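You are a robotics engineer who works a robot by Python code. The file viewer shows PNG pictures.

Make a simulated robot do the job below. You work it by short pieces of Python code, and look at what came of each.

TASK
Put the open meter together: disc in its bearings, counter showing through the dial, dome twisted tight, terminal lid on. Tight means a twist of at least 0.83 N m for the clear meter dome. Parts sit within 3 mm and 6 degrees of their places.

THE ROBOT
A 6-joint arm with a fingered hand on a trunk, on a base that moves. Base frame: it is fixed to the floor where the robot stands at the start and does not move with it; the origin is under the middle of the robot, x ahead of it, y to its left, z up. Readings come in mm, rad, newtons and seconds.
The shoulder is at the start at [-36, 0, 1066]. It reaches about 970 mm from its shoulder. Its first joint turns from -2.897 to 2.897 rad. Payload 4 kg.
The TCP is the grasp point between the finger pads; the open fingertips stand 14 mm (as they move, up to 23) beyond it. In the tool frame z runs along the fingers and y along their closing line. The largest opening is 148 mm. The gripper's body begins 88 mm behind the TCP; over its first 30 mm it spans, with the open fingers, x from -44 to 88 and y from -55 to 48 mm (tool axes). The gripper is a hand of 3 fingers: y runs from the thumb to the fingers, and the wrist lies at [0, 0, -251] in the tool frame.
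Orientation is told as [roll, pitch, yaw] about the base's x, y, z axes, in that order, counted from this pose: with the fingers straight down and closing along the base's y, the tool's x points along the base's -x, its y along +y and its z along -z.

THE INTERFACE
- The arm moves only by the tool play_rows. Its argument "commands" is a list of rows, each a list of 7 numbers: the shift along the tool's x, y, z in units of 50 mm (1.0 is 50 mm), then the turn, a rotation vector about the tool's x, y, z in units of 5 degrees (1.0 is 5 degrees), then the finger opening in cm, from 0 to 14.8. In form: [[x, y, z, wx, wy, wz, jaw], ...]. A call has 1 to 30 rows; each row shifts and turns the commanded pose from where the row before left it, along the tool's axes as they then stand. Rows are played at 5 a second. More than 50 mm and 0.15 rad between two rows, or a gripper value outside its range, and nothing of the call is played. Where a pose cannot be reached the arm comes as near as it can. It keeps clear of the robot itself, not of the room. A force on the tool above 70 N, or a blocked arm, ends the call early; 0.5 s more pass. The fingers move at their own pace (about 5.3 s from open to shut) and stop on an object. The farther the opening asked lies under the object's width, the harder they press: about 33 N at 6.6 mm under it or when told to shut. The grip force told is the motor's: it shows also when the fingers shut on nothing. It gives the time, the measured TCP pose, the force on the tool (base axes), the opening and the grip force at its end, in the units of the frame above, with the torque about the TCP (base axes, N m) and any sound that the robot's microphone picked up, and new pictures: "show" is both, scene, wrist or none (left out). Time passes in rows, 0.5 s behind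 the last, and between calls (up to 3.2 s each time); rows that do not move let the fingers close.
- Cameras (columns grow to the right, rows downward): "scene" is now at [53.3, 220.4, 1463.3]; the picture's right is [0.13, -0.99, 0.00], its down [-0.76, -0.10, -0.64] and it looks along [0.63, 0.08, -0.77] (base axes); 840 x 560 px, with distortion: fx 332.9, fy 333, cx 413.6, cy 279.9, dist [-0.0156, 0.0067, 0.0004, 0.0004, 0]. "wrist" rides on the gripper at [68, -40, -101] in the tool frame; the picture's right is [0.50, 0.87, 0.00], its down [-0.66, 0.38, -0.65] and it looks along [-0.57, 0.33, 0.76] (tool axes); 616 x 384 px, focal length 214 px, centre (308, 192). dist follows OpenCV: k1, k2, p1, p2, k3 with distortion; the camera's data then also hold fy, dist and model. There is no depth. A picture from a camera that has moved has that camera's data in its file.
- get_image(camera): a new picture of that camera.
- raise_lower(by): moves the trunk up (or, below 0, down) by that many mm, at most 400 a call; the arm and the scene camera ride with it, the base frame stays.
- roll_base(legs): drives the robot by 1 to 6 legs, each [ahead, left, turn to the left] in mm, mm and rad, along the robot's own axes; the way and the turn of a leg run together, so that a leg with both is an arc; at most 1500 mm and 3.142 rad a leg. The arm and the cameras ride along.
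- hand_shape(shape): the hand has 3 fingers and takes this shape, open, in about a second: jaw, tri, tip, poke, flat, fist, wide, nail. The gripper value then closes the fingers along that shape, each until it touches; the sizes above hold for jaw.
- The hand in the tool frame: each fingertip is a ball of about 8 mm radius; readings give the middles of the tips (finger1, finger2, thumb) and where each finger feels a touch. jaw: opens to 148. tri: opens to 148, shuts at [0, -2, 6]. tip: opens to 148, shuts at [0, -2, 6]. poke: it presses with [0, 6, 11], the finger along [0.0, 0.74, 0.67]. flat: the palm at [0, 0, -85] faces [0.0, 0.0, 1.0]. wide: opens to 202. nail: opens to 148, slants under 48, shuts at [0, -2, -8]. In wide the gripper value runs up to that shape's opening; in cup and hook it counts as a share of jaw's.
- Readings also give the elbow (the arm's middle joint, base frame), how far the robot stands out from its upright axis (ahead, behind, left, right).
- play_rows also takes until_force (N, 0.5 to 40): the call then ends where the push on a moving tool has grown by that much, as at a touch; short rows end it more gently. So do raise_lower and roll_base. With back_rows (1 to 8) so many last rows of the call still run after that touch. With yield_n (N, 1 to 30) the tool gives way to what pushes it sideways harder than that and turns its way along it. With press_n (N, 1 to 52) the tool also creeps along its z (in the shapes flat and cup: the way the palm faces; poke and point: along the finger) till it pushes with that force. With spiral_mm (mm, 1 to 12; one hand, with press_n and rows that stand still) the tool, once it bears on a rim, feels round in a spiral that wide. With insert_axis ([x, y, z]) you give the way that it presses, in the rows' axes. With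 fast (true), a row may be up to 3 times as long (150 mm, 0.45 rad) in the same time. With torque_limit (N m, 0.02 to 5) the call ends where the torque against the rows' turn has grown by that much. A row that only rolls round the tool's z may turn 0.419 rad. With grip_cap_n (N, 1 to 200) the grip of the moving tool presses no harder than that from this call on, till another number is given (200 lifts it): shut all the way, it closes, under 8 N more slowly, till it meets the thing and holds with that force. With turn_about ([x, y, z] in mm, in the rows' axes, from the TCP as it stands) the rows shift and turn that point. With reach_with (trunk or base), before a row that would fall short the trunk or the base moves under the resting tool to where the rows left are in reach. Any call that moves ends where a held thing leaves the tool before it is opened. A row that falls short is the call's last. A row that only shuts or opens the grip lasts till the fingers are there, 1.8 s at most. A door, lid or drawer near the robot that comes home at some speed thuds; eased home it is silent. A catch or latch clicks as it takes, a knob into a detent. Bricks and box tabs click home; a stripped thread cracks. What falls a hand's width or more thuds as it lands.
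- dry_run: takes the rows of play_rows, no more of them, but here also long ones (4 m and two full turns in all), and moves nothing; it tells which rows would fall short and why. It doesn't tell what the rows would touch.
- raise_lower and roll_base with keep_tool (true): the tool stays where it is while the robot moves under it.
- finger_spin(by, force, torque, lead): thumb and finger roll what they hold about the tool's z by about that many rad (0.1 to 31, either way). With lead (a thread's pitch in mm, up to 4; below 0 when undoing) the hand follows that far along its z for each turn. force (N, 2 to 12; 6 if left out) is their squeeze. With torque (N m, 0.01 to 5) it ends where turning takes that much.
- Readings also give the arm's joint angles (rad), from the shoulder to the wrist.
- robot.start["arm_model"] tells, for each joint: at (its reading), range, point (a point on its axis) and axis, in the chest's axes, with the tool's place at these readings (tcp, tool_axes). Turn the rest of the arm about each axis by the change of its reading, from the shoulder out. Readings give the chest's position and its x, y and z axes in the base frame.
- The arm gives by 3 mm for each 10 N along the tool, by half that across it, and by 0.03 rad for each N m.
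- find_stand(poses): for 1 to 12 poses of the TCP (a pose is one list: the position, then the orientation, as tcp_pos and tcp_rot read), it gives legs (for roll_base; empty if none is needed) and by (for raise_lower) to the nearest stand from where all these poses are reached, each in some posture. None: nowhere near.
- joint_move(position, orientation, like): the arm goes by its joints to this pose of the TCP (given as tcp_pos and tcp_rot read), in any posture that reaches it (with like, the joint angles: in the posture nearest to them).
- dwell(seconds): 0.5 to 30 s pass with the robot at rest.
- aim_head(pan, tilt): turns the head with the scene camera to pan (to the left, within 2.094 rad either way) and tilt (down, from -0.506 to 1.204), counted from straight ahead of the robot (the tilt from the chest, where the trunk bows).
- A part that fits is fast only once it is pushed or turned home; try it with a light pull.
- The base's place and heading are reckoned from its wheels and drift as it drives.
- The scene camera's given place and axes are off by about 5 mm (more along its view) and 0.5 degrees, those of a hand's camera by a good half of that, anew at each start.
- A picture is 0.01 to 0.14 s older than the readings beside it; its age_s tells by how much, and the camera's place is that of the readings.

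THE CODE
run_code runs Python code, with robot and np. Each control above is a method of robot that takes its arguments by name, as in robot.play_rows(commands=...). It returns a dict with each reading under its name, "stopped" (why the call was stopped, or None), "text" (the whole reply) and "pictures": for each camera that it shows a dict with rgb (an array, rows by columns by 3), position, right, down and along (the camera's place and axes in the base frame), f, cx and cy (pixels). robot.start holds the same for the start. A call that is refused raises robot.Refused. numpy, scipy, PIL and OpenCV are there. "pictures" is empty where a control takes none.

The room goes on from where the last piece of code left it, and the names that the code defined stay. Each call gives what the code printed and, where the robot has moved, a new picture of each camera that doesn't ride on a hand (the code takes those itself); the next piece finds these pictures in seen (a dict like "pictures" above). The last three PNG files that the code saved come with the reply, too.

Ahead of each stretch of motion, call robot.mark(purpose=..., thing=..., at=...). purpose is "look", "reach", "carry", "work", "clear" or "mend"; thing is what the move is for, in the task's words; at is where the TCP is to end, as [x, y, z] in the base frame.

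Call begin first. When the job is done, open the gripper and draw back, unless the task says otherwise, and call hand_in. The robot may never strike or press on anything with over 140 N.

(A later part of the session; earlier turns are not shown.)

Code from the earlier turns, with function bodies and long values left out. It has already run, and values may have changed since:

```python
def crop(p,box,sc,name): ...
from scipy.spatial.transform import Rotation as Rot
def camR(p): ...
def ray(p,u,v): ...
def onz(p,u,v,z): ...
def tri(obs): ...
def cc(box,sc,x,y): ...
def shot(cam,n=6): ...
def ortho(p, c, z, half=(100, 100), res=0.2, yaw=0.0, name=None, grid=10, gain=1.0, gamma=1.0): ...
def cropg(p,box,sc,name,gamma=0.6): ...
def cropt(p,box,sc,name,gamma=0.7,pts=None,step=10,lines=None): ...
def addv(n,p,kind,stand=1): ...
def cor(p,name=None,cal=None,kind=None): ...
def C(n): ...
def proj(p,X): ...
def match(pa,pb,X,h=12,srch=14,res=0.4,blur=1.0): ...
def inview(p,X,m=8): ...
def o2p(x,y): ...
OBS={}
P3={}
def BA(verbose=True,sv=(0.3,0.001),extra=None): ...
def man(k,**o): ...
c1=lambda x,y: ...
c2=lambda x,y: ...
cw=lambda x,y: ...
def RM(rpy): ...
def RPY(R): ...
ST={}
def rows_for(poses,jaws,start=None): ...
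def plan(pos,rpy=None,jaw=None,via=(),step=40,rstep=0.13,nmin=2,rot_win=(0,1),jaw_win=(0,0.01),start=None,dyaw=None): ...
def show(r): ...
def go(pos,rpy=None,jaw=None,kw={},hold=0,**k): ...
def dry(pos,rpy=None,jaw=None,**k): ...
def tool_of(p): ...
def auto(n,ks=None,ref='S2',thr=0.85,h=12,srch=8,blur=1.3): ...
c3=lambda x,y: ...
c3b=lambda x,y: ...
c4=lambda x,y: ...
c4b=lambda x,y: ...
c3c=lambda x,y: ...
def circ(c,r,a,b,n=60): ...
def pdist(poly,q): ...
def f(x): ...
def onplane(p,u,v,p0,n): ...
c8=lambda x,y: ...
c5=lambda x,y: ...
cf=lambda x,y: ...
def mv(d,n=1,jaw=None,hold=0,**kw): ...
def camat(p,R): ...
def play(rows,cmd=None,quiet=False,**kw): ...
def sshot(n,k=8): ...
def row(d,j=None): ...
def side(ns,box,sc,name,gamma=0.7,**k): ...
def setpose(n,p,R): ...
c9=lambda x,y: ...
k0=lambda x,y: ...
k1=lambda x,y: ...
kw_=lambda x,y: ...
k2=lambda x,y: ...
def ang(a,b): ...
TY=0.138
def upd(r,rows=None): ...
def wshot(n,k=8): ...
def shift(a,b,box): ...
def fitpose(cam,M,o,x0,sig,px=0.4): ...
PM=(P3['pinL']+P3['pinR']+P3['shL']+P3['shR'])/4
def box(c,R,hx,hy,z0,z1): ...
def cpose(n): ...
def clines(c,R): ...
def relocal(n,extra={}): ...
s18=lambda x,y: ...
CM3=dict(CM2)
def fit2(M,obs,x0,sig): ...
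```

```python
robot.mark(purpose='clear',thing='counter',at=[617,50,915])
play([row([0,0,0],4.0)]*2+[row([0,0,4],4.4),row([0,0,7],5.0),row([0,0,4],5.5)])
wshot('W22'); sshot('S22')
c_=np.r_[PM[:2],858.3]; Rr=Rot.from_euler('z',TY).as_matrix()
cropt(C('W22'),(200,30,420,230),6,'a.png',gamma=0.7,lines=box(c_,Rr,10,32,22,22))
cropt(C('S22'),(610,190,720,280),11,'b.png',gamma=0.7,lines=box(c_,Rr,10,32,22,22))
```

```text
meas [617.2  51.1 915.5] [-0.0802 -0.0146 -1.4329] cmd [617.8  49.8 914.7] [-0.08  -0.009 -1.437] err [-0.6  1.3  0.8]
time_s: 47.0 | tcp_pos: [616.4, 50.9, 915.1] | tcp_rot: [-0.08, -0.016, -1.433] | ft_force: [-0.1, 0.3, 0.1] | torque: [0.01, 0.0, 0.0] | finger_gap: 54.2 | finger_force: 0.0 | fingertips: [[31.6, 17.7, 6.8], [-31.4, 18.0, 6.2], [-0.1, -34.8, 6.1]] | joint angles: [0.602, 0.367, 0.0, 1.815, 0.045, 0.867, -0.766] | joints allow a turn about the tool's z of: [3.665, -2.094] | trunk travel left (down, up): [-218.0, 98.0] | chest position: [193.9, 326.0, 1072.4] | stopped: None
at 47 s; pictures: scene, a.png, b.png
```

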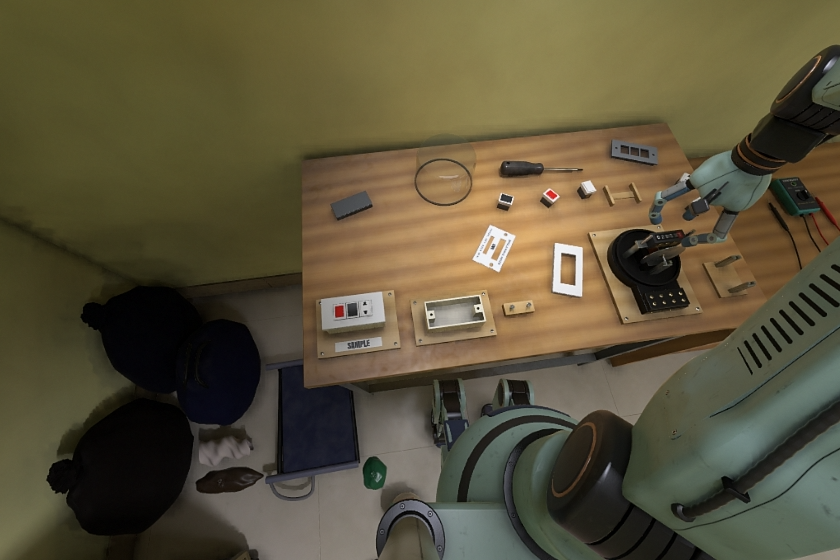

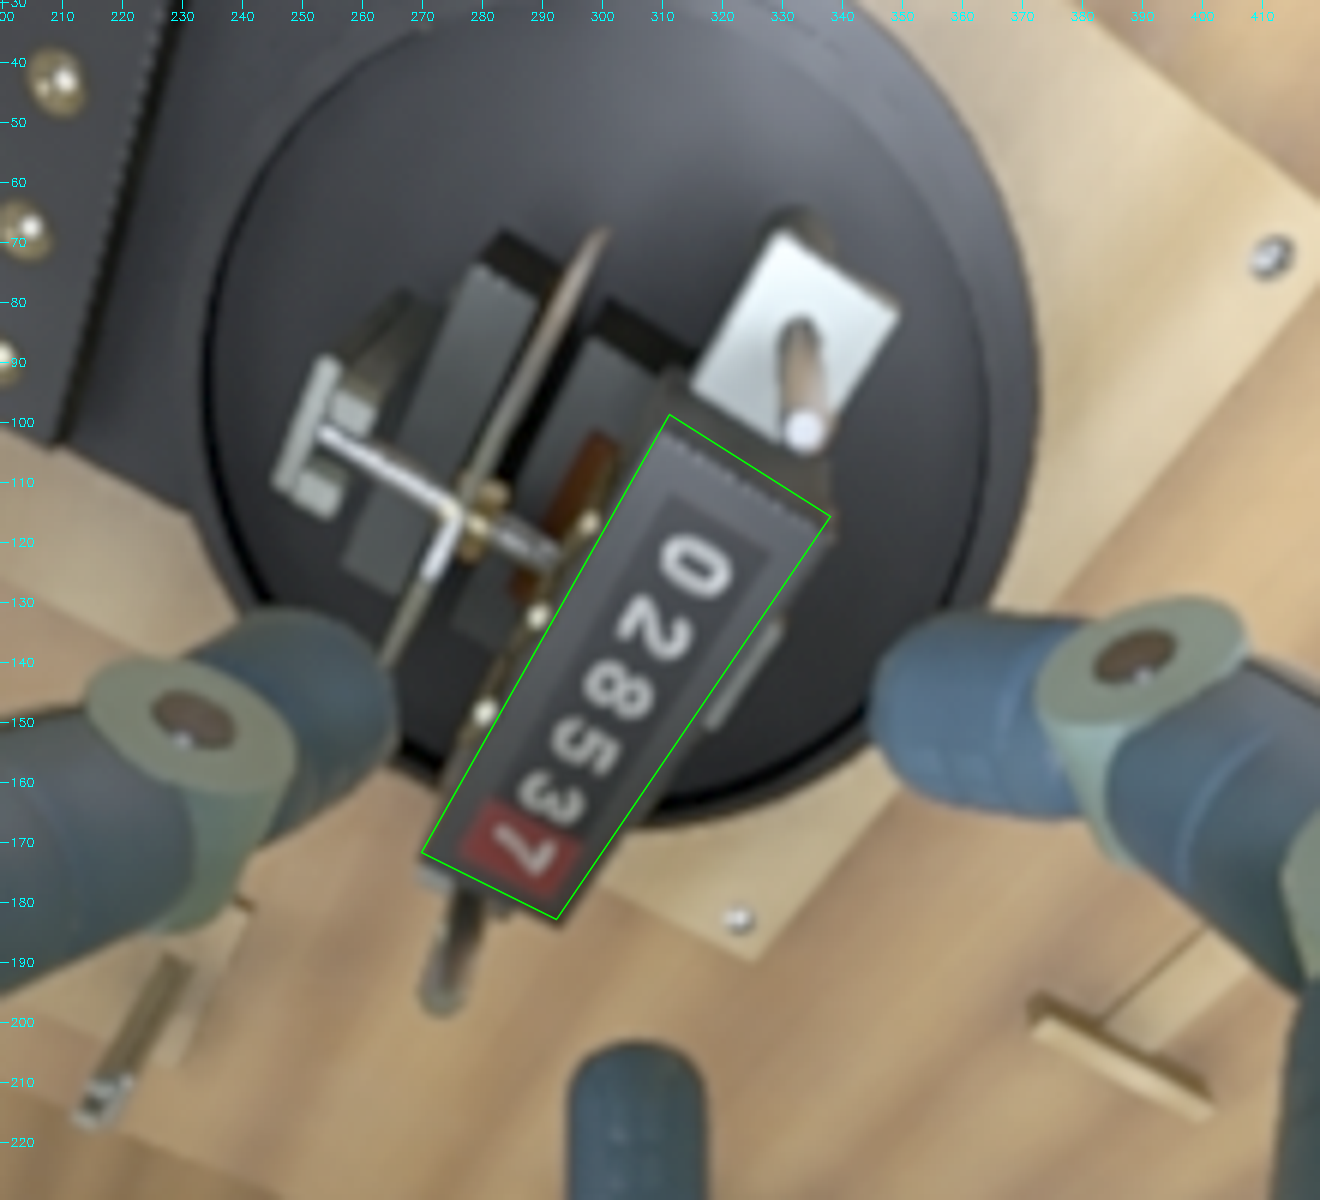

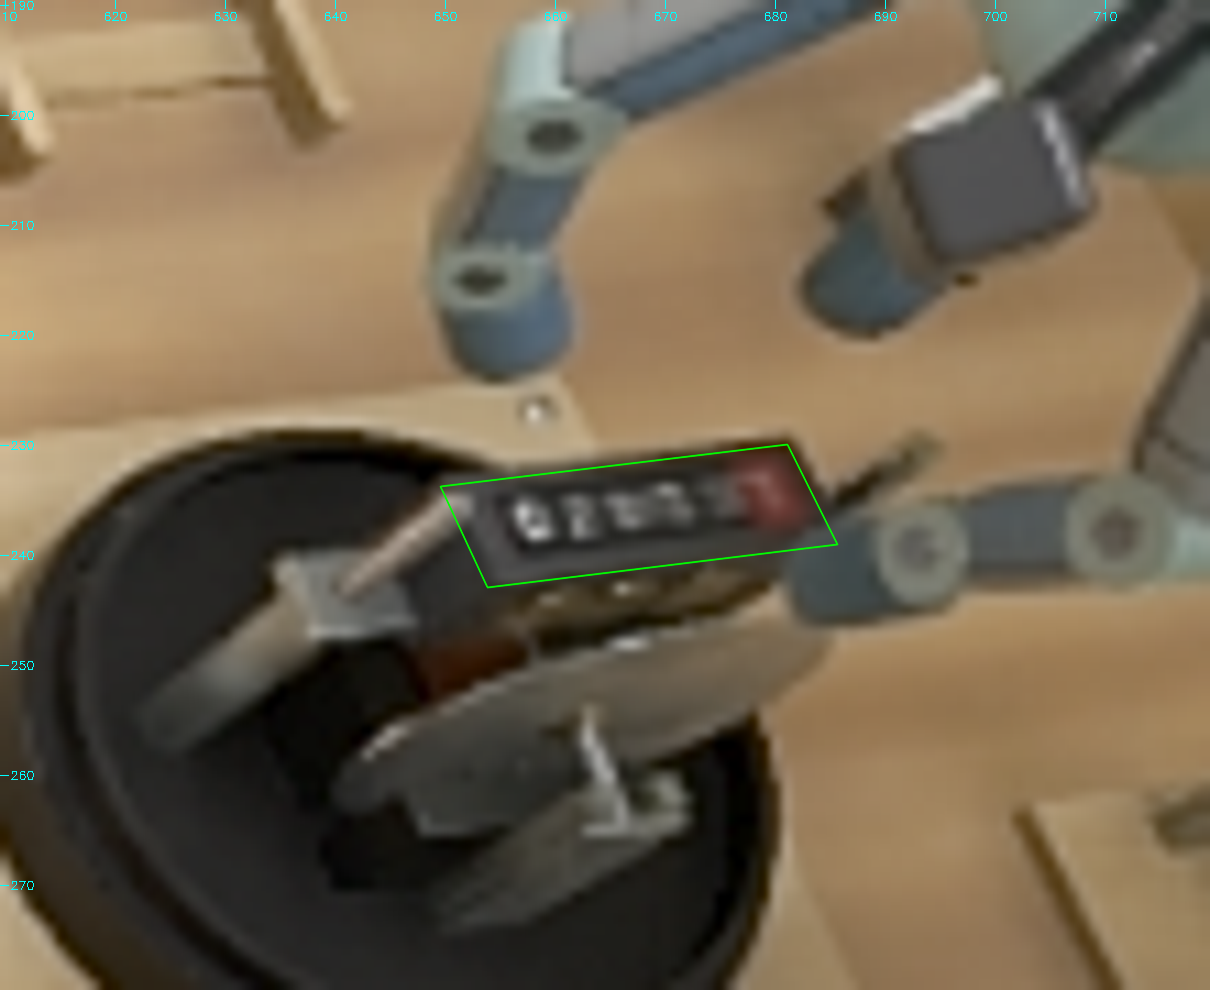

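```python
for k,a in dict(tB2=(57,82),tB3=(24,231),mBL=(1272,258),mBR=(738,920),bdBR=(752,965),mPl=(307,425),lowA=(476,261),coreA=(590,333),tcBR=(48,449),pinL=(804,430),pinR=(441,1001)).items(): OBS[k]['W22']=np.array(c8(*a))
relocal('W22')
o22={k:c8(*a) for k,a in dict(d0=(695,567),d2=(655,629),d8=(618,690),d5=(585,748),d3=(552,800),cBL=(832,537),cFL=(660,433),cBR=(557,928),eF=(781,229),eB=(901,314)).items()}
x22=fit2(CM3,[('W22',o22,0.3),('S22',dict(d0=s18(533,521),cBR=s18(794,434),eF=s18(324,642)),0.4)],np.r_[c_,0,0,TY],[3,3,3,.05,.05,.03])
DC=(P3['dA']+P3['dB']+P3['dC']+P3['dD'])/4
up=(P3['dB']+P3['dC']-P3['dA']-P3['dD']); lg=(P3['dA']+P3['dB']-P3['dC']-P3['dD']); DY=np.arctan2(lg[1],lg[0])-np.pi/2; print(DC,np.arctan2(up[1],up[0]),DY)
DU=np.array([np.cos(DY),np.sin(DY),0]); DL=np.array([-np.sin(DY),np.cos(DY),0])
Gd=DC+12*DU; Gd[2]=793
robot.mark(purpose='reach',thing='dial',at=Gd.round().tolist())
r=robot.hand_shape(shape='nail'); show(r); ST['jaw']=14.8
dry(Gd+[0,0,22],[0,0,DY-np.pi/2],9.6,via=[[620,110,945],[630,290,900]],dyaw=DY-np.pi/2-RPY(ST['R'])[2],rstep=0.145)
go(Gd+[0,0,22],[0,0,DY-np.pi/2],9.6,via=[[618,70,942],[624,170,945],[632,310,890]],dyaw=DY-np.pi/2-RPY(ST['R'])[2],rstep=0.145,rot_win=(0.05,1))
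wshot('W23'); sshot('S23')
cropt(C('W23'),(130,20,490,280),4,'a.png',gamma=0.9,pts=[P3[k] for k in('dA','dB','dC','dD')],step=20)
cropt(C('S23'),(440,170,570,290),8,'b.png',gamma=0.8)
```

```text
W22 [-0.6379  0.918   0.3716  0.0008 -0.0002  0.0005] {'mBL': [0.2, 0.2], 'mBR': [0.5, 0.0], 'pinR': [-0.2, 0.4], 'pinL': [0.1, -0.3], 'coreA': [-0.1, 0.4], 'lowA': [-0.3, -0.2], 'tB2': [-0.1, 0.2], 'tB3': [-0.1, 0.0], 'bdBR': [0.1, -0.2], 'mPl': [-0.3, -0.2], 'tcBR': [0.5, -0.4]}
[609.87  49.73 860.3 ] [0.0136 0.0143 0.1385] sd [0.243 0.172 0.326 0.006 0.01  0.003] res [ 0.3  1.1 -0.8  1.5  0.  -0.1 -0.3 -0.  -0.2  0.2 -1.3 -1.8  1.6 -0.6  0.2  0.2 -1.8 -0.5  1.7  0.8 -0.7  0.3 -1.2  1.1 -0.7 -1.1]
[637.50837882 355.62097941 780.60525703] -2.0555613993590782 -2.048622807894657
time_s: 48.0 | tcp_pos: [616.5, 50.9, 914.8] | tcp_rot: [-0.081, -0.012, -1.432] | ft_force: [0.4, -1.6, -0.2] | torque: [0.0, 0.01, -0.02] | finger_gap: 146.2 | finger_force: 0.1 | fingertips: [[70.1, 41.0, 6.0], [-70.0, 39.6, 7.2], [-0.2, -83.1, 6.0]] | joint angles: [0.602, 0.367, 0.0, 1.815, 0.045, 0.869, -0.766] | trunk travel left (down, up): [-218.0, 98.0] | chest position: [193.9, 326.0, 1072.4] | stopped: None
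18 every row is in reach
fingertips at the last pose, as now bent (base frame): [[674.0, 276.0, 809.0], [550.0, 341.0, 808.0], [668.0, 418.0, 809.0]]
19 rows
meas [630.4 344.1 813.2] [ 0.0014 -0.0005  2.6632] cmd [632. 345. 815.] [0.     0.     2.6638] err [-1.6 -0.8 -1.8]
time_s: 52.1 | tcp_pos: [630.4, 343.9, 813.2] | tcp_rot: [0.001, 0.0, 2.663] | ft_force: [-0.2, 0.3, 0.2] | torque: [-0.02, 0.03, -0.01] | finger_gap: 96.1 | finger_force: 0.0 | fingertips: [[48.8, 27.0, 5.4], [-47.4, 27.3, 5.9], [1.2, -56.1, 6.1]] | joint angles: [-0.045, 0.387, 0.0, 2.155, -0.021, 0.429, 2.112] | joints allow a turn about the tool's z of: [0.873, -5.061] | trunk travel left (down, up): [-218.0, 98.0] | chest position: [194.0, 325.9, 1072.4] | stopped: None
at 52 s; pictures: scene, a.png, b.png
```

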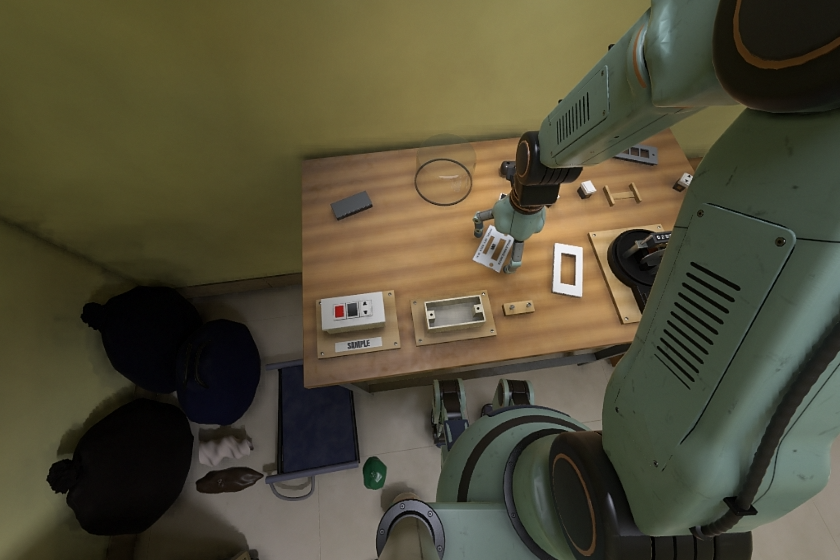

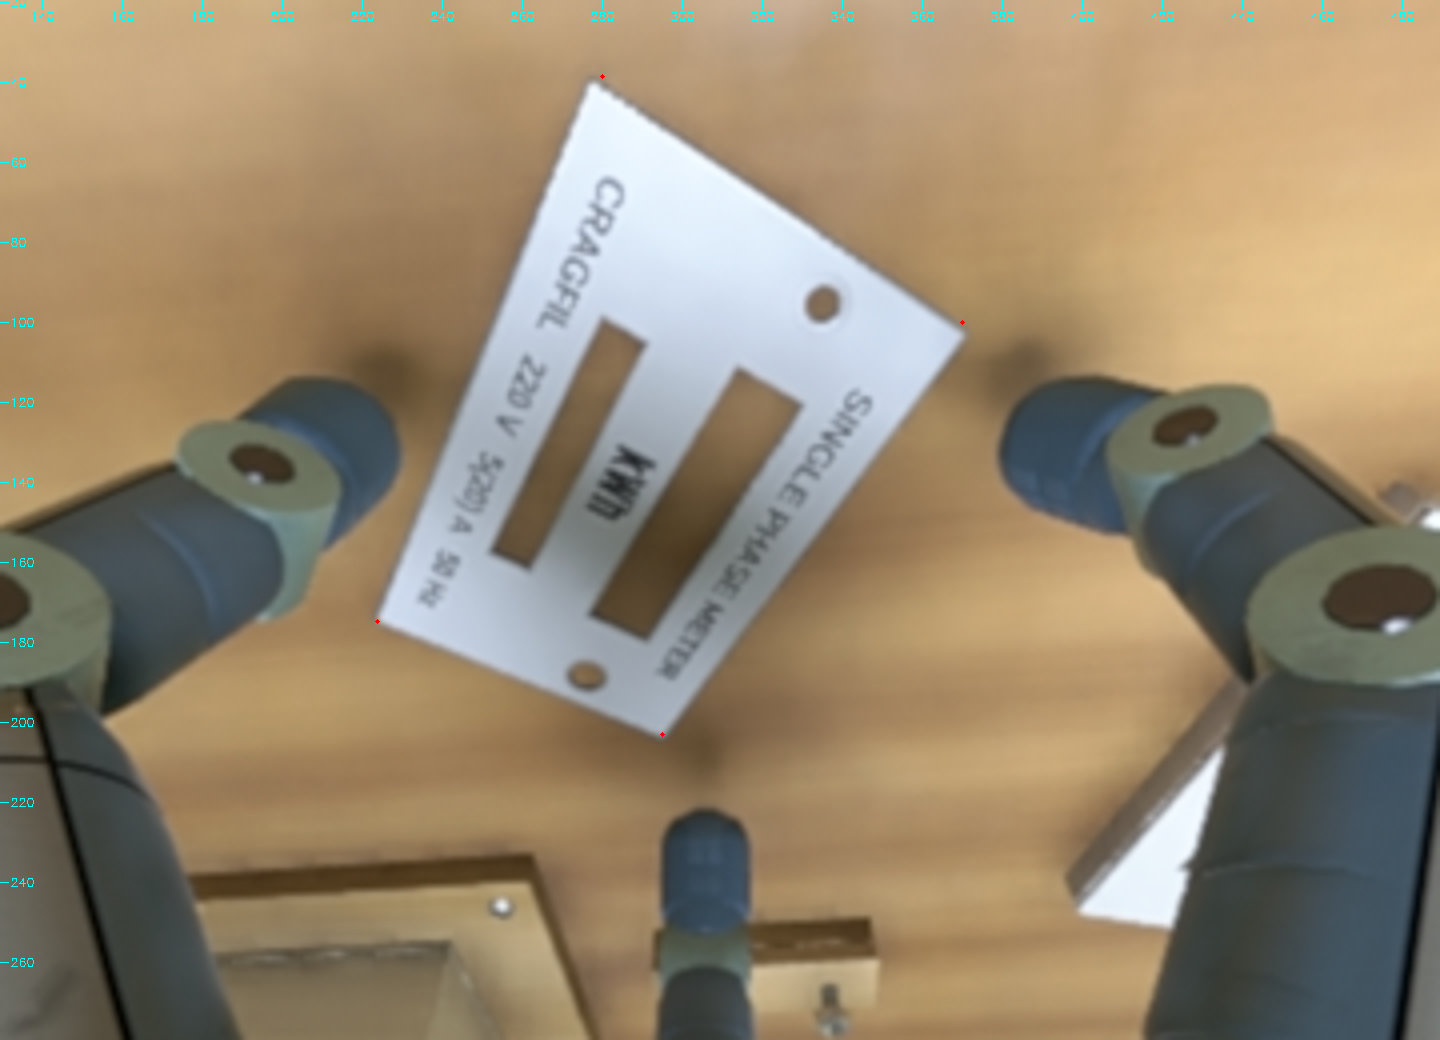

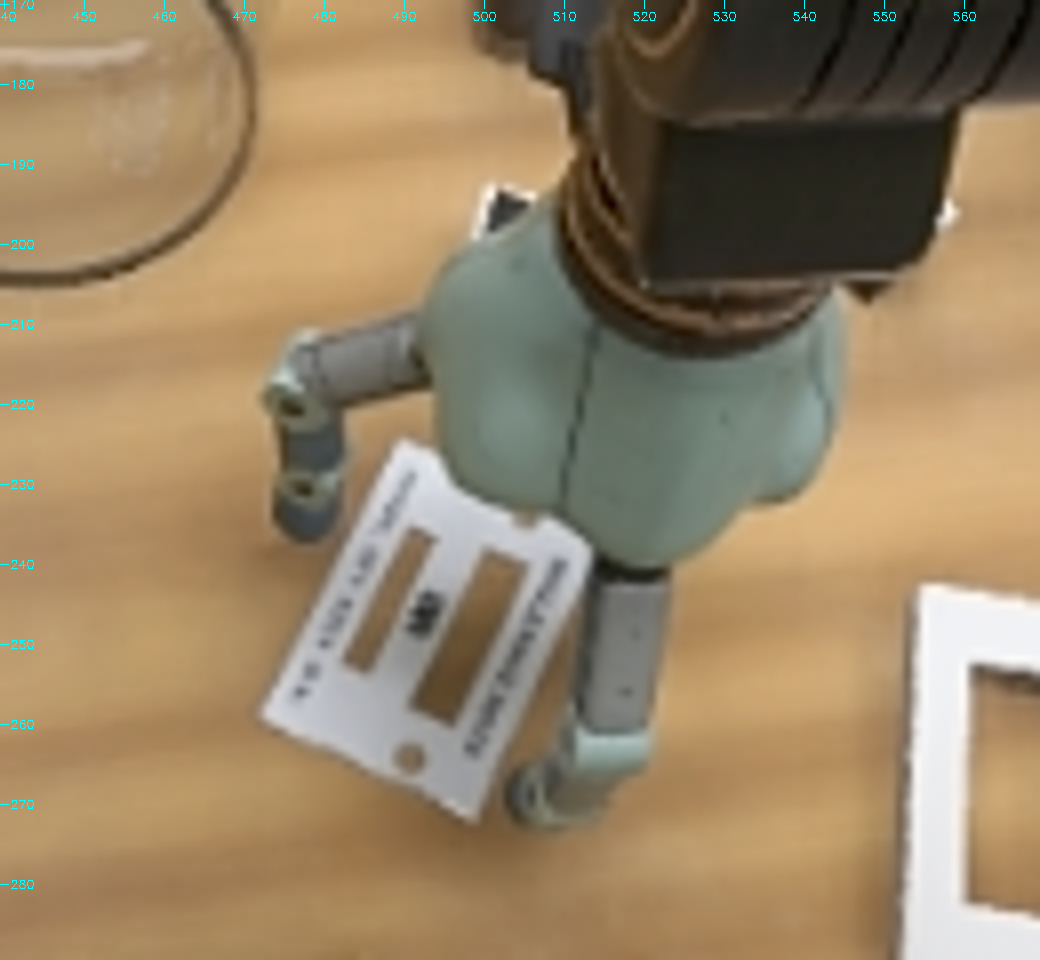

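```python
c23=lambda x,y:cc((130,20),4,x,y); d2=lambda x,y:cc((460,215),14,x,y)
for k in('dA','dB','dC','dD'): OBS[k+'_']=OBS.pop(k); P3[k+'_']=P3[k]
man('dA',W23=c23(591,76),S2=d2(422,132),W2=cf(686,282));man('dB',W23=c23(969,334),S2=d2(780,291),W2=cf(629,206));man('dC',W23=c23(663,739),S2=d2(541,805),W2=cf(745,115));man('dD',W23=c23(375,622),S2=d2(166,622),W2=cf(796,207))
man('dhL',W23=c23(823,304),S2=d2(637,273),W2=cf(657,229));man('dhR',W23=c23(586,675),S2=d2(436,697),W2=cf(754,156))
man('b2b',W23=c23(501,907))
BA(verbose=['dA','dB','dC','dD','dhL','dhR','pinL','pinR','shL','shR','chL'],sv=(0.5,0.001))
DC=(P3['dA']+P3['dB']+P3['dC']+P3['dD'])/4; ZD=DC[2]
Q={k:onz(C('W23'),*c23(*a),ZD) for k,a in dict(dA=(591,76),dB=(969,334),dC=(663,739),dD=(375,622),dhL=(823,304),dhR=(586,675),wA=(737,365),wB=(805,404),wC=(648,641),wD=(588,615),sA=(603,315),sB=(649,342),sC=(529,572),sD=(489,553)).items()}
lg=Q['dA']+Q['dB']-Q['dC']-Q['dD']+2*(Q['dhL']-Q['dhR']); DY=np.arctan2(lg[1],lg[0])-np.pi/2
DU=np.array([np.cos(DY),np.sin(DY),0]); DL=np.array([-np.sin(DY),np.cos(DY),0]); DH=(Q['dhL']+Q['dhR'])/2
DM={k:np.array([(v-DH)@DU,(v-DH)@DL,0]) for k,v in Q.items()}
print(DY,DH,{k:v.round(1)[:2].tolist() for k,v in DM.items()})
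cropt(C('W23'),(260,150,330,250),12,'a.png',gamma=1.0)
cropt(C('W23'),(260,25,380,125),10,'b.png',gamma=1.0)
```

```text
s [ 2.692   1.7181  9.4064 -0.004   0.0001 -0.0055  0.0016  0.0008] 
w [ 1.4882  0.8305 -0.553  -0.0003  0.0013  0.001   0.0027 -0.0006] 
 sd [0.4759 1.2565 1.5341 0.0014 0.0015 0.001  0.0022 0.0016] 
d [-1.4059  0.3086  0.0006]
S0 25 rms 0.22 [ 0.1462  0.0377 -0.0769 -0.0002 -0.     -0.0002] []
S1 55 rms 0.25 [-0.0623 -0.105   0.1084  0.0002 -0.0002 -0.0001] []
W0 13 rms 0.36 [-0.0848  0.0675 -0.2834  0.0002  0.0005  0.0003] []
S2 70 rms 0.36 [-0.0581  0.0451 -0.0613  0.      0.0003  0.0003] [('hub', np.float64(1.1))]
W2 30 rms 0.28 [-0.0875 -0.0749 -0.1391 -0.0002 -0.0001 -0.0003] []
W3 30 rms 0.3 [ 0.3408  0.43    0.1005  0.0003 -0.0006 -0.001 ] []
W4 8 rms 0.22 [-0.2049 -0.183  -0.2354 -0.0003  0.0006  0.0001] []
W5 2 rms 0.15 [-0.2415  0.07   -0.0202  0.0001  0.0002  0.0001] []
W6 3 rms 0.17 [ 0.187   0.0925 -0.2703  0.     -0.0001  0.    ] []
W7 3 rms 0.17 [-0.0605  0.0666 -0.0481  0.0001  0.0001  0.0001] []
W8 23 rms 0.26 [ 0.0628  0.3068  0.5099 -0.0003  0.0004  0.0008] []
W9 12 rms 0.25 [ 0.0326 -0.6448 -0.0043 -0.0004 -0.0002  0.    ] []
W12 8 rms 0.23 [ 0.0985 -0.2267  0.0949 -0.0004 -0.0003  0.0003] []
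W13 24 rms 0.25 [-0.0964 -0.5434  0.1813 -0.0003 -0.0001 -0.0005] []
W14 12 rms 0.1 [-0.03    0.0566 -0.1837  0.0003  0.0002 -0.0002] []
W18 10 rms 0.31 [ 0.4772 -0.2225 -0.0932  0.0002 -0.0005 -0.    ] []
W22 11 rms 0.28 [-0.4408  0.7596  0.2403  0.0006  0.0001  0.0002] []
W23 7 rms 0.15 [0.0216 0.0679 0.1805 0.0001 0.0001 0.0001] []
pinR [616.    7.9 893.3] [0.6 0.7 2. ] 6
pinL [604.5  90.8 892.4] [0.5 0.4 1.9] 8
shR [615.6   7.8 857.7] [0.8 1.  2.3] 4
shL [604.1  91.  858.6] [0.5 0.4 2. ] 8
chL [655.3 744.2 782.5] [0.7 0.6 2.1] 4
dA [695.9 361.1 781.1] [0.5 0.4 2.3] 3
dB [666.4 305.2 781.2] [0.4 0.5 2.1] 3
dC [578.1 351.2 780.7] [0.5 0.4 2. ] 3
dD [607.8 406.9 781.4] [0.5 0.5 2. ] 3
dhL [670.  328.1 782.1] [0.4 0.4 2.2] 3
dhR [595.6 366.9 780.8] [0.5 0.4 2. ] 3
-2.0532232972029423 [632.79197423 347.42299529 781.11089919] {'dA': [-41.4, 49.6], 'dB': [21.9, 49.3], 'dC': [22.0, -49.9], 'dD': [-41.0, -50.0], 'dhL': [0.1, 41.7], 'dhR': [-0.1, -41.7], 'wA': [-6.2, 27.5], 'wB': [6.4, 27.7], 'wC': [6.8, -27.6], 'wD': [-6.1, -27.8], 'sA': [-27.5, 23.8], 'sB': [-19.7, 23.8], 'sC': [-19.6, -24.4], 'sD': [-27.5, -24.2]}
at 52 s; pictures: a.png, b.png
```

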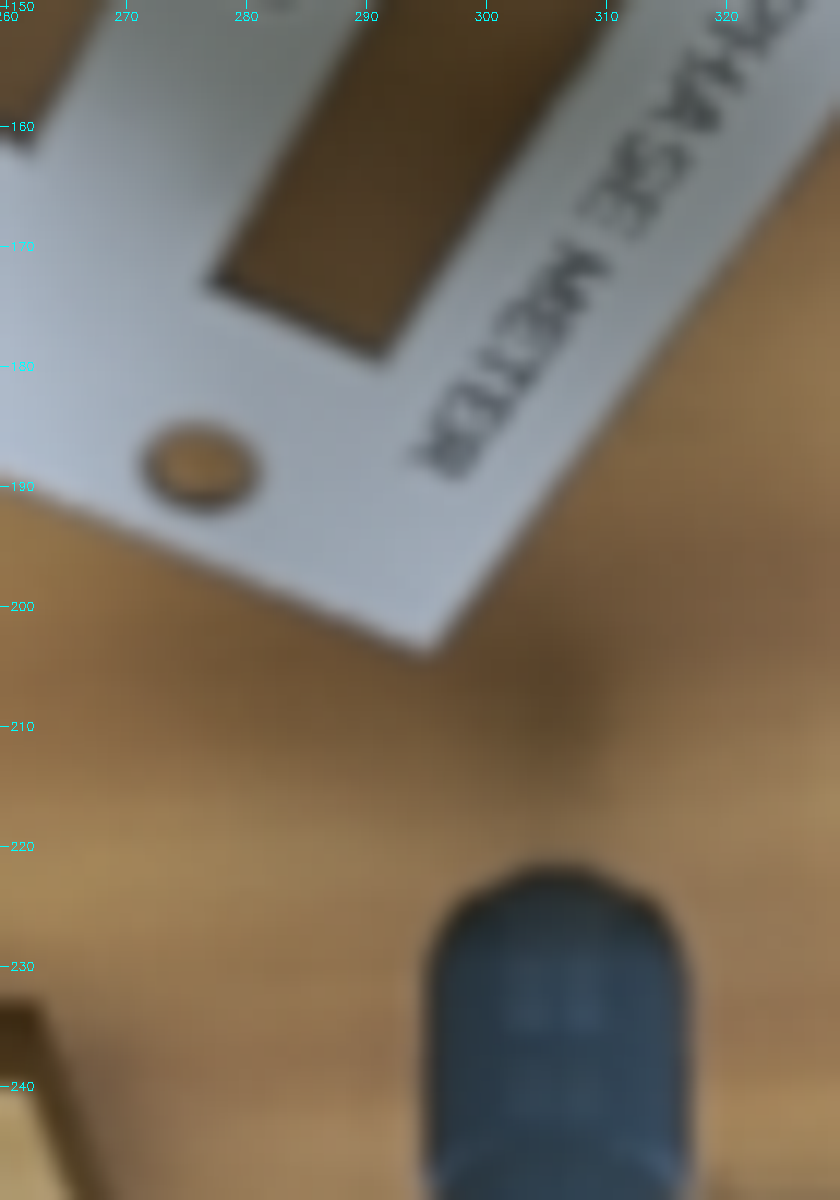

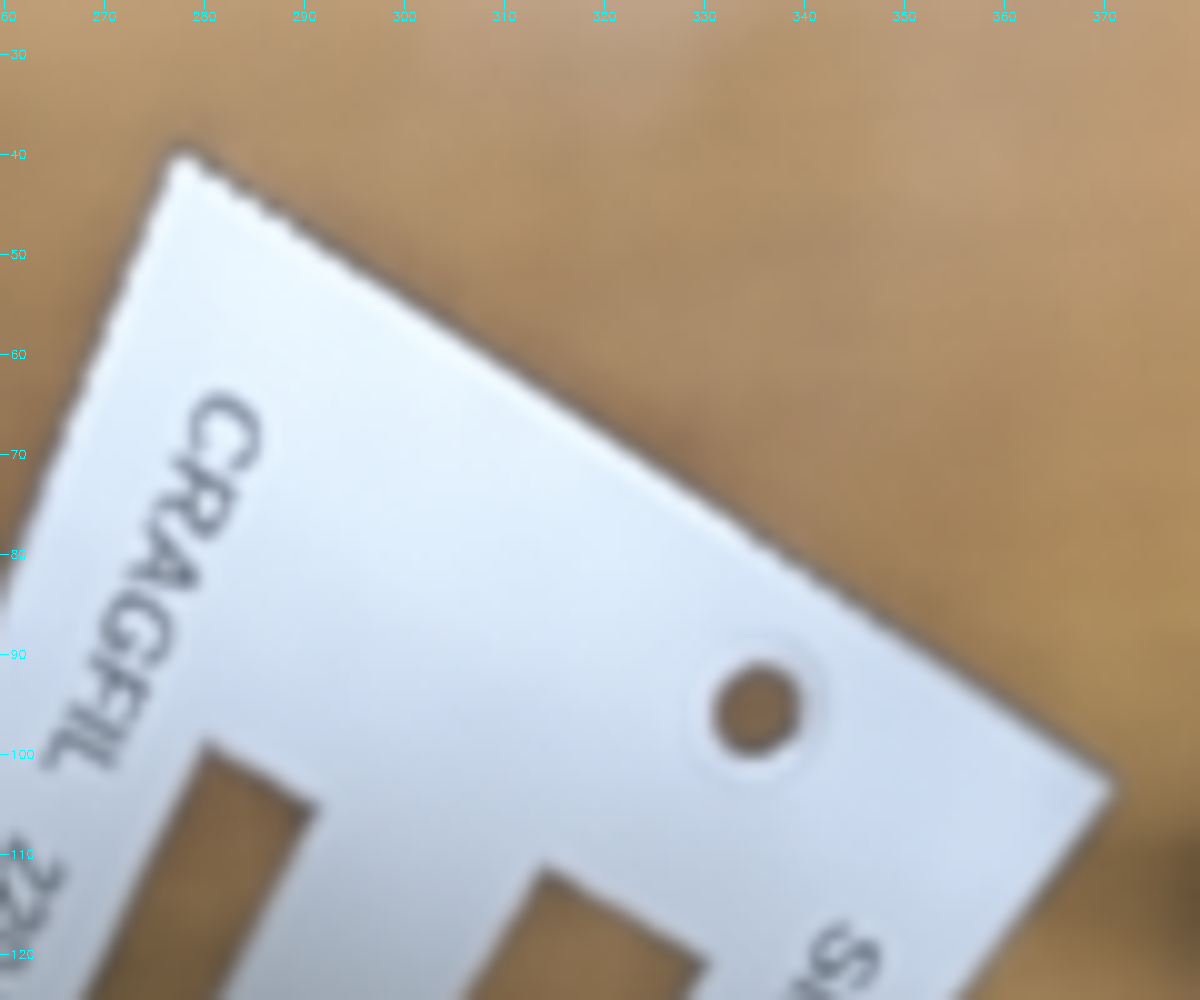

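```python
Gd=DH+(-9.6+12.3)*DU; Gd[2]=796.5
go(Gd,[0,0,DY-np.pi/2],9.4,step=7)
r=play([[0,0,0,0,0,0,9.4]]*6,press_n=3)
wshot('W24')
cropt(C('W24'),(130,20,490,280),4,'a.png',gamma=0.9,pts=list(Q.values()),step=20)
```

```text
4 rows
meas [631.  346.1 797.1] [ 0.0027 -0.0022  2.6661] cmd [631.5 345.  796.5] [0.     0.     2.6592] err [-0.5  1.   0.6]
time_s: 53.4 | tcp_pos: [630.7, 346.0, 796.3] | tcp_rot: [0.003, -0.002, 2.668] | ft_force: [-0.1, -0.6, -0.2] | torque: [0.01, 0.0, 0.01] | finger_gap: 92.5 | finger_force: 0.1 | fingertips: [[47.2, 27.4, 6.5], [-46.7, 26.8, 6.0], [0.8, -53.7, 6.6]] | joint angles: [-0.051, 0.431, 0.0, 2.15, -0.024, 0.391, 2.117] | joints allow a turn about the tool's z of: [0.873, -5.061] | trunk travel left (down, up): [-218.0, 98.0] | chest position: [193.8, 326.0, 1072.4] | stopped: None
meas [631.8 345.7 794.2] [0.0047 0.0019 2.6657] cmd [631.3 345.6 796.8] [0.     0.     2.6592] err [ 0.5  0.1 -2.6]
time_s: 54.7 | tcp_pos: [631.1, 345.9, 793.8] | tcp_rot: [0.006, 0.003, 2.666] | ft_force: [0.5, 0.6, 3.8] | mean force: [0.14, 0.01, 1.0] | torque: [-0.06, -0.05, -0.03] | finger_gap: 92.4 | finger_force: 0.1 | fingertips: [[47.2, 27.4, 6.5], [-46.7, 26.8, 6.0], [0.8, -53.7, 6.6]] | touch: [[48.7, 27.8, 14.7], [-50.3, 27.1, 14.9], -] | joint angles: [-0.051, 0.436, 0.0, 2.15, -0.033, 0.384, 2.126] | joints allow a turn about the tool's z of: [0.873, -5.061] | trunk travel left (down, up): [-218.0, 98.0] | chest position: [193.8, 326.0, 1072.4] | stopped: None
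at 55 s; pictures: scene, a.png
```

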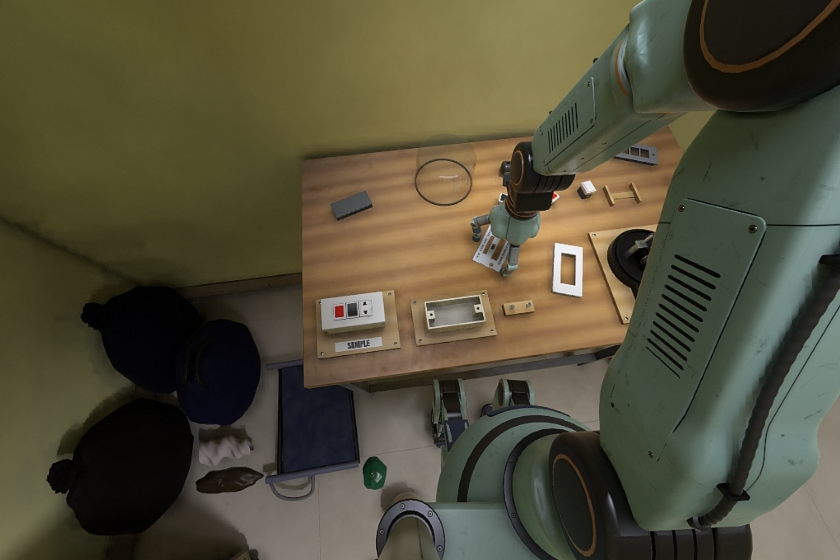

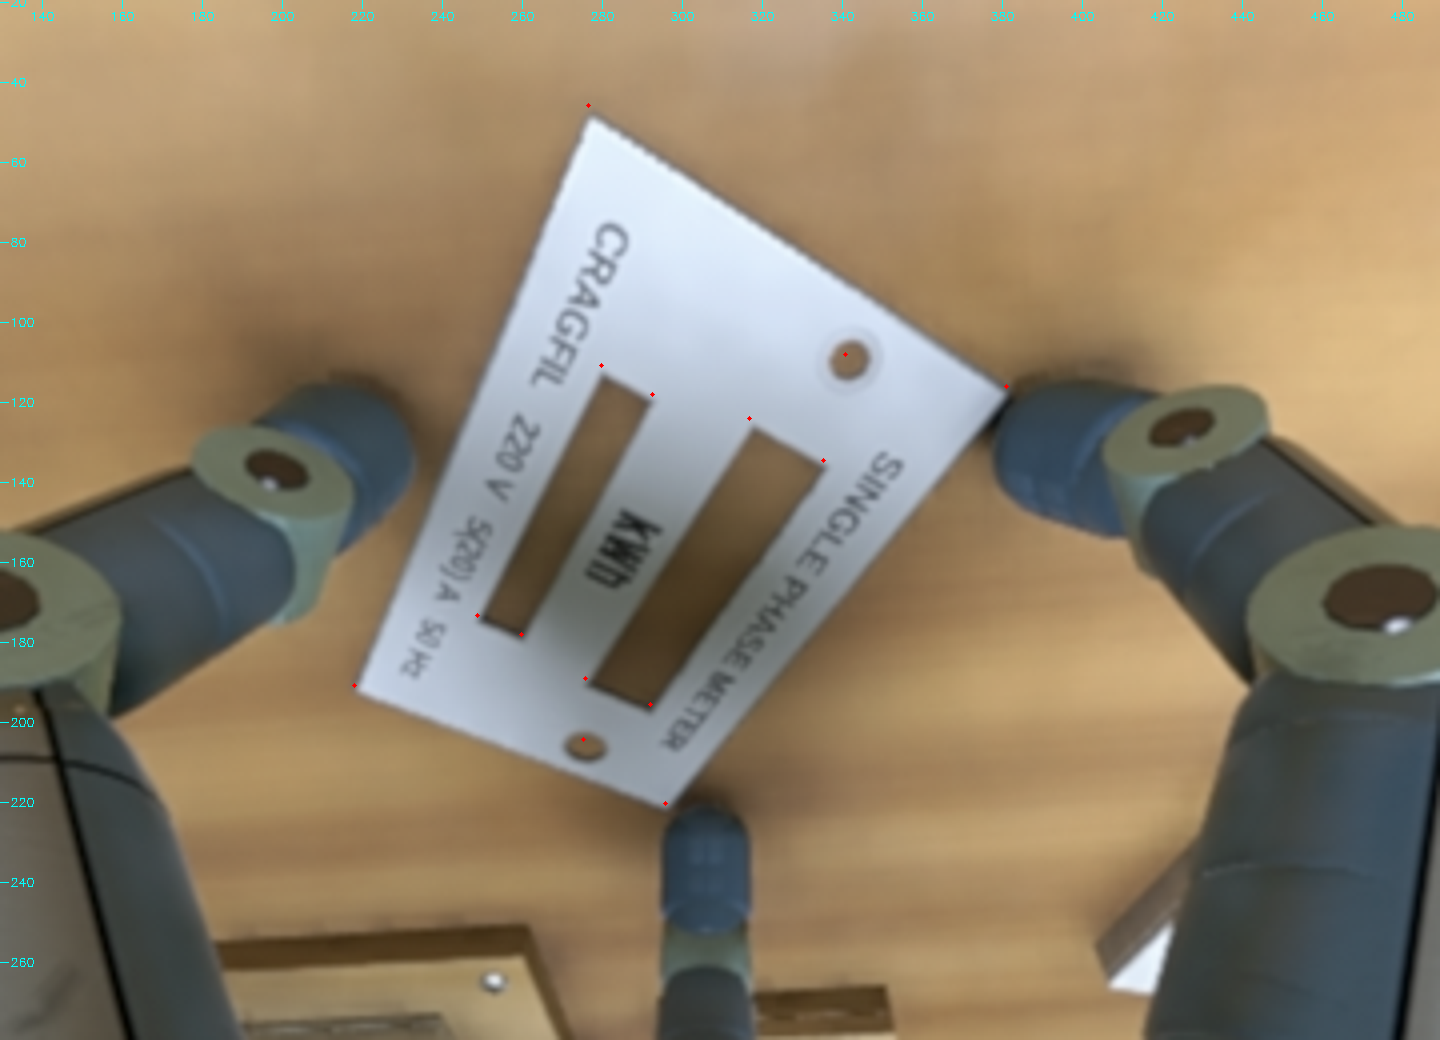

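```python
ST['p']=ST['pm']; ST['n']=1
r=play([[0,0,0,0,0,0,6.4]]*4,press_n=3,grip_cap_n=5)
wshot('W25')
cropt(C('W25'),(130,20,490,280),4,'a.png',gamma=0.9,pts=list(Q.values()),step=20)
```

```text
meas [632.1 345.3 793.7] [0.0046 0.0036 2.6655] cmd [631.8 345.7 794.2] [0.     0.     2.6592] err [ 0.4 -0.4 -0.5]
time_s: 56.3 | tcp_pos: [631.5, 345.5, 793.3] | tcp_rot: [0.006, 0.004, 2.666] | ft_force: [1.4, 0.1, 3.1] | mean force: [0.91, -1.01, 3.74] | torque: [-0.13, -0.09, 0.01] | finger_gap: 69.8 | finger_force: 5.0 | fingertips: [[34.1, 21.7, 5.2], [-34.4, 21.6, 3.5], [0.1, -43.9, 4.9]] | touch: [[35.7, 17.8, 13.6], [-36.7, 17.0, 13.3], [2.5, -47.8, 13.4]] | joint angles: [-0.051, 0.436, 0.0, 2.152, -0.037, 0.38, 2.129] | joints allow a turn about the tool's z of: [0.873, -5.061] | trunk travel left (down, up): [-218.0, 98.0] | chest position: [193.9, 325.9, 1072.4] | stopped: None
at 56 s; pictures: scene, a.png
```

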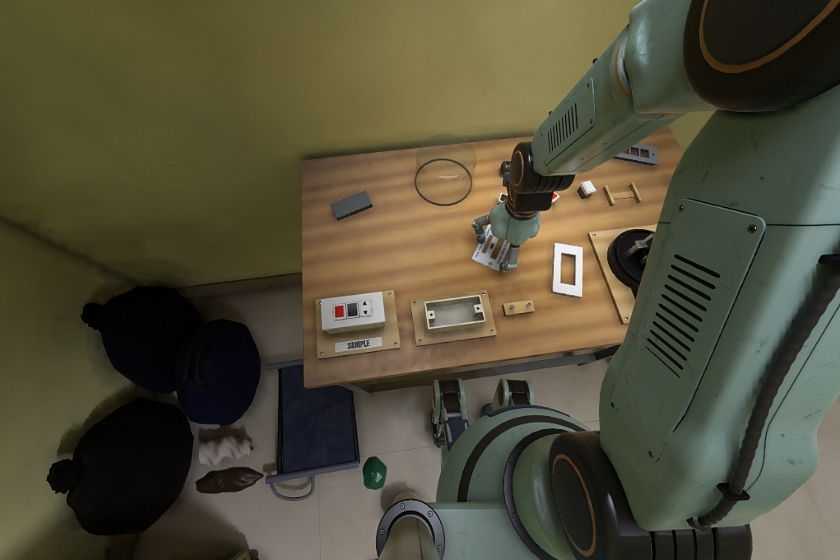

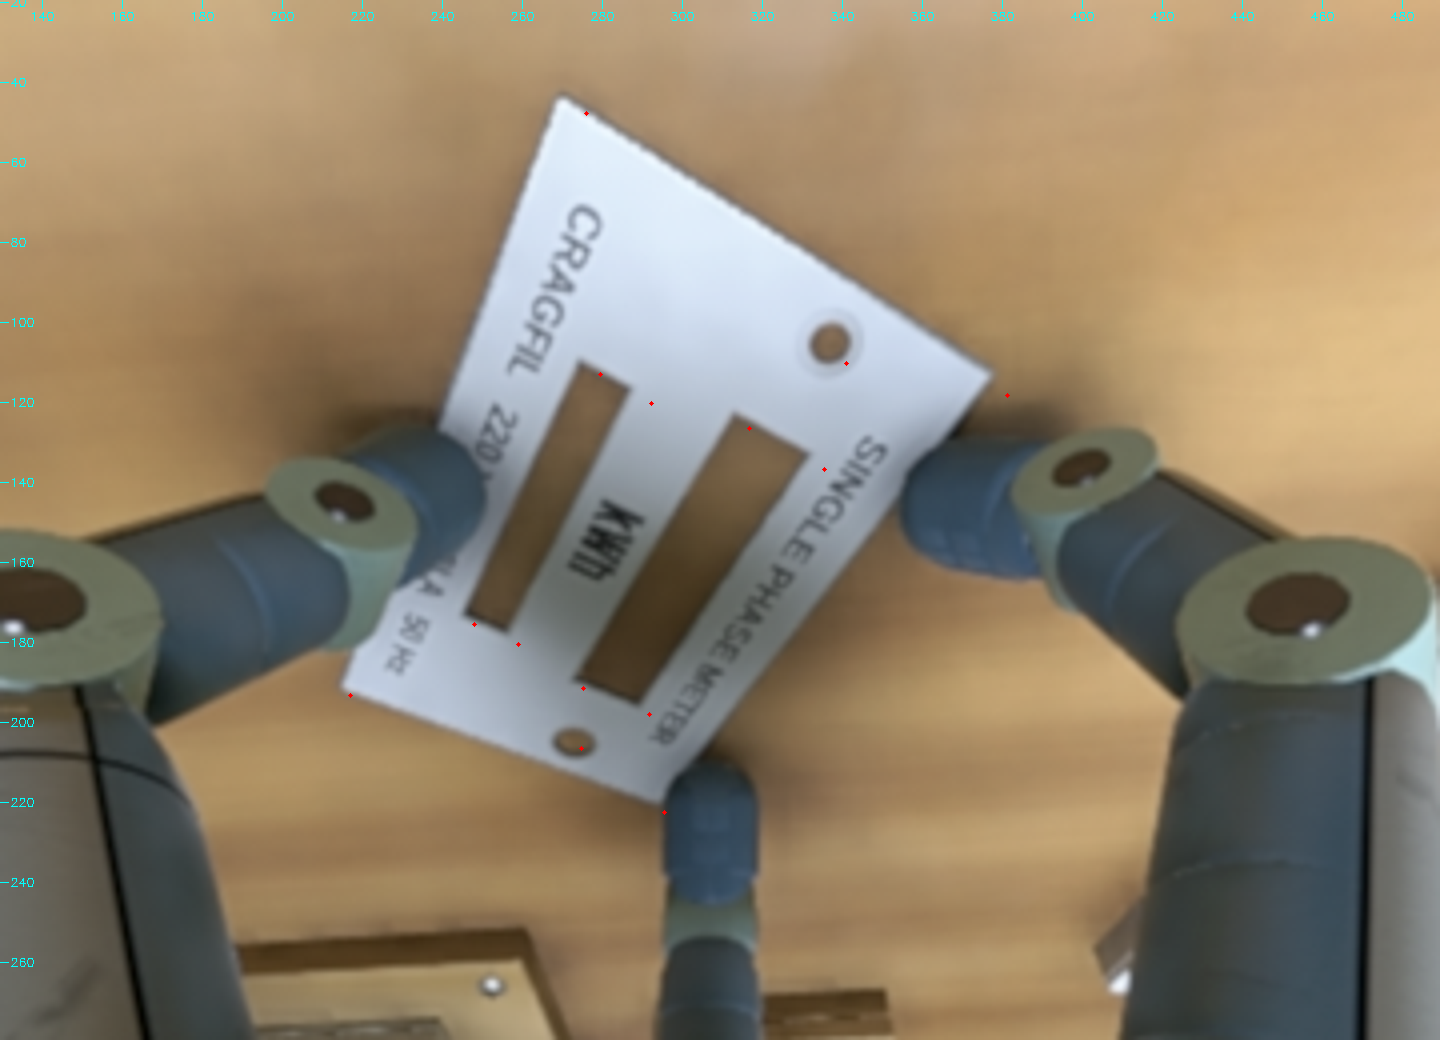

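```python
robot.mark(purpose='carry',thing='dial',at=[615,50,897])
r=play([row([0,0,4]),row([0,0,8]),row([0,0,4])])
wshot('W26'); sshot('S26')
cropt(C('W26'),(130,20,490,280),4,'a.png',gamma=0.9,step=20)
cropt(C('S26'),(440,170,570,290),8,'b.png',gamma=0.8)
```

```text
meas [631.1 346.1 809.5] [ 0.001 -0.001  2.665] cmd [631.9 345.5 809.9] [0.     0.     2.6592] err [-0.8  0.6 -0.4]
time_s: 57.3 | tcp_pos: [630.9, 346.8, 809.5] | tcp_rot: [0.001, -0.003, 2.664] | ft_force: [-0.4, 0.1, -0.5] | torque: [-0.01, -0.02, -0.01] | finger_gap: 69.7 | finger_force: 5.5 | fingertips: [[35.4, 20.3, 5.3], [-36.1, 20.7, 3.6], [0.2, -44.2, 4.4]] | touch: [[37.9, 16.0, 14.4], [-36.8, 17.4, 13.3], [3.6, -48.4, 13.5]] | joint angles: [-0.051, 0.396, 0.0, 2.155, -0.024, 0.421, 2.117] | joints allow a turn about the tool's z of: [0.873, -5.061] | trunk travel left (down, up): [-218.0, 98.0] | chest position: [193.9, 326.0, 1072.4] | stopped: None
at 57 s; pictures: scene, a.png, b.png
```

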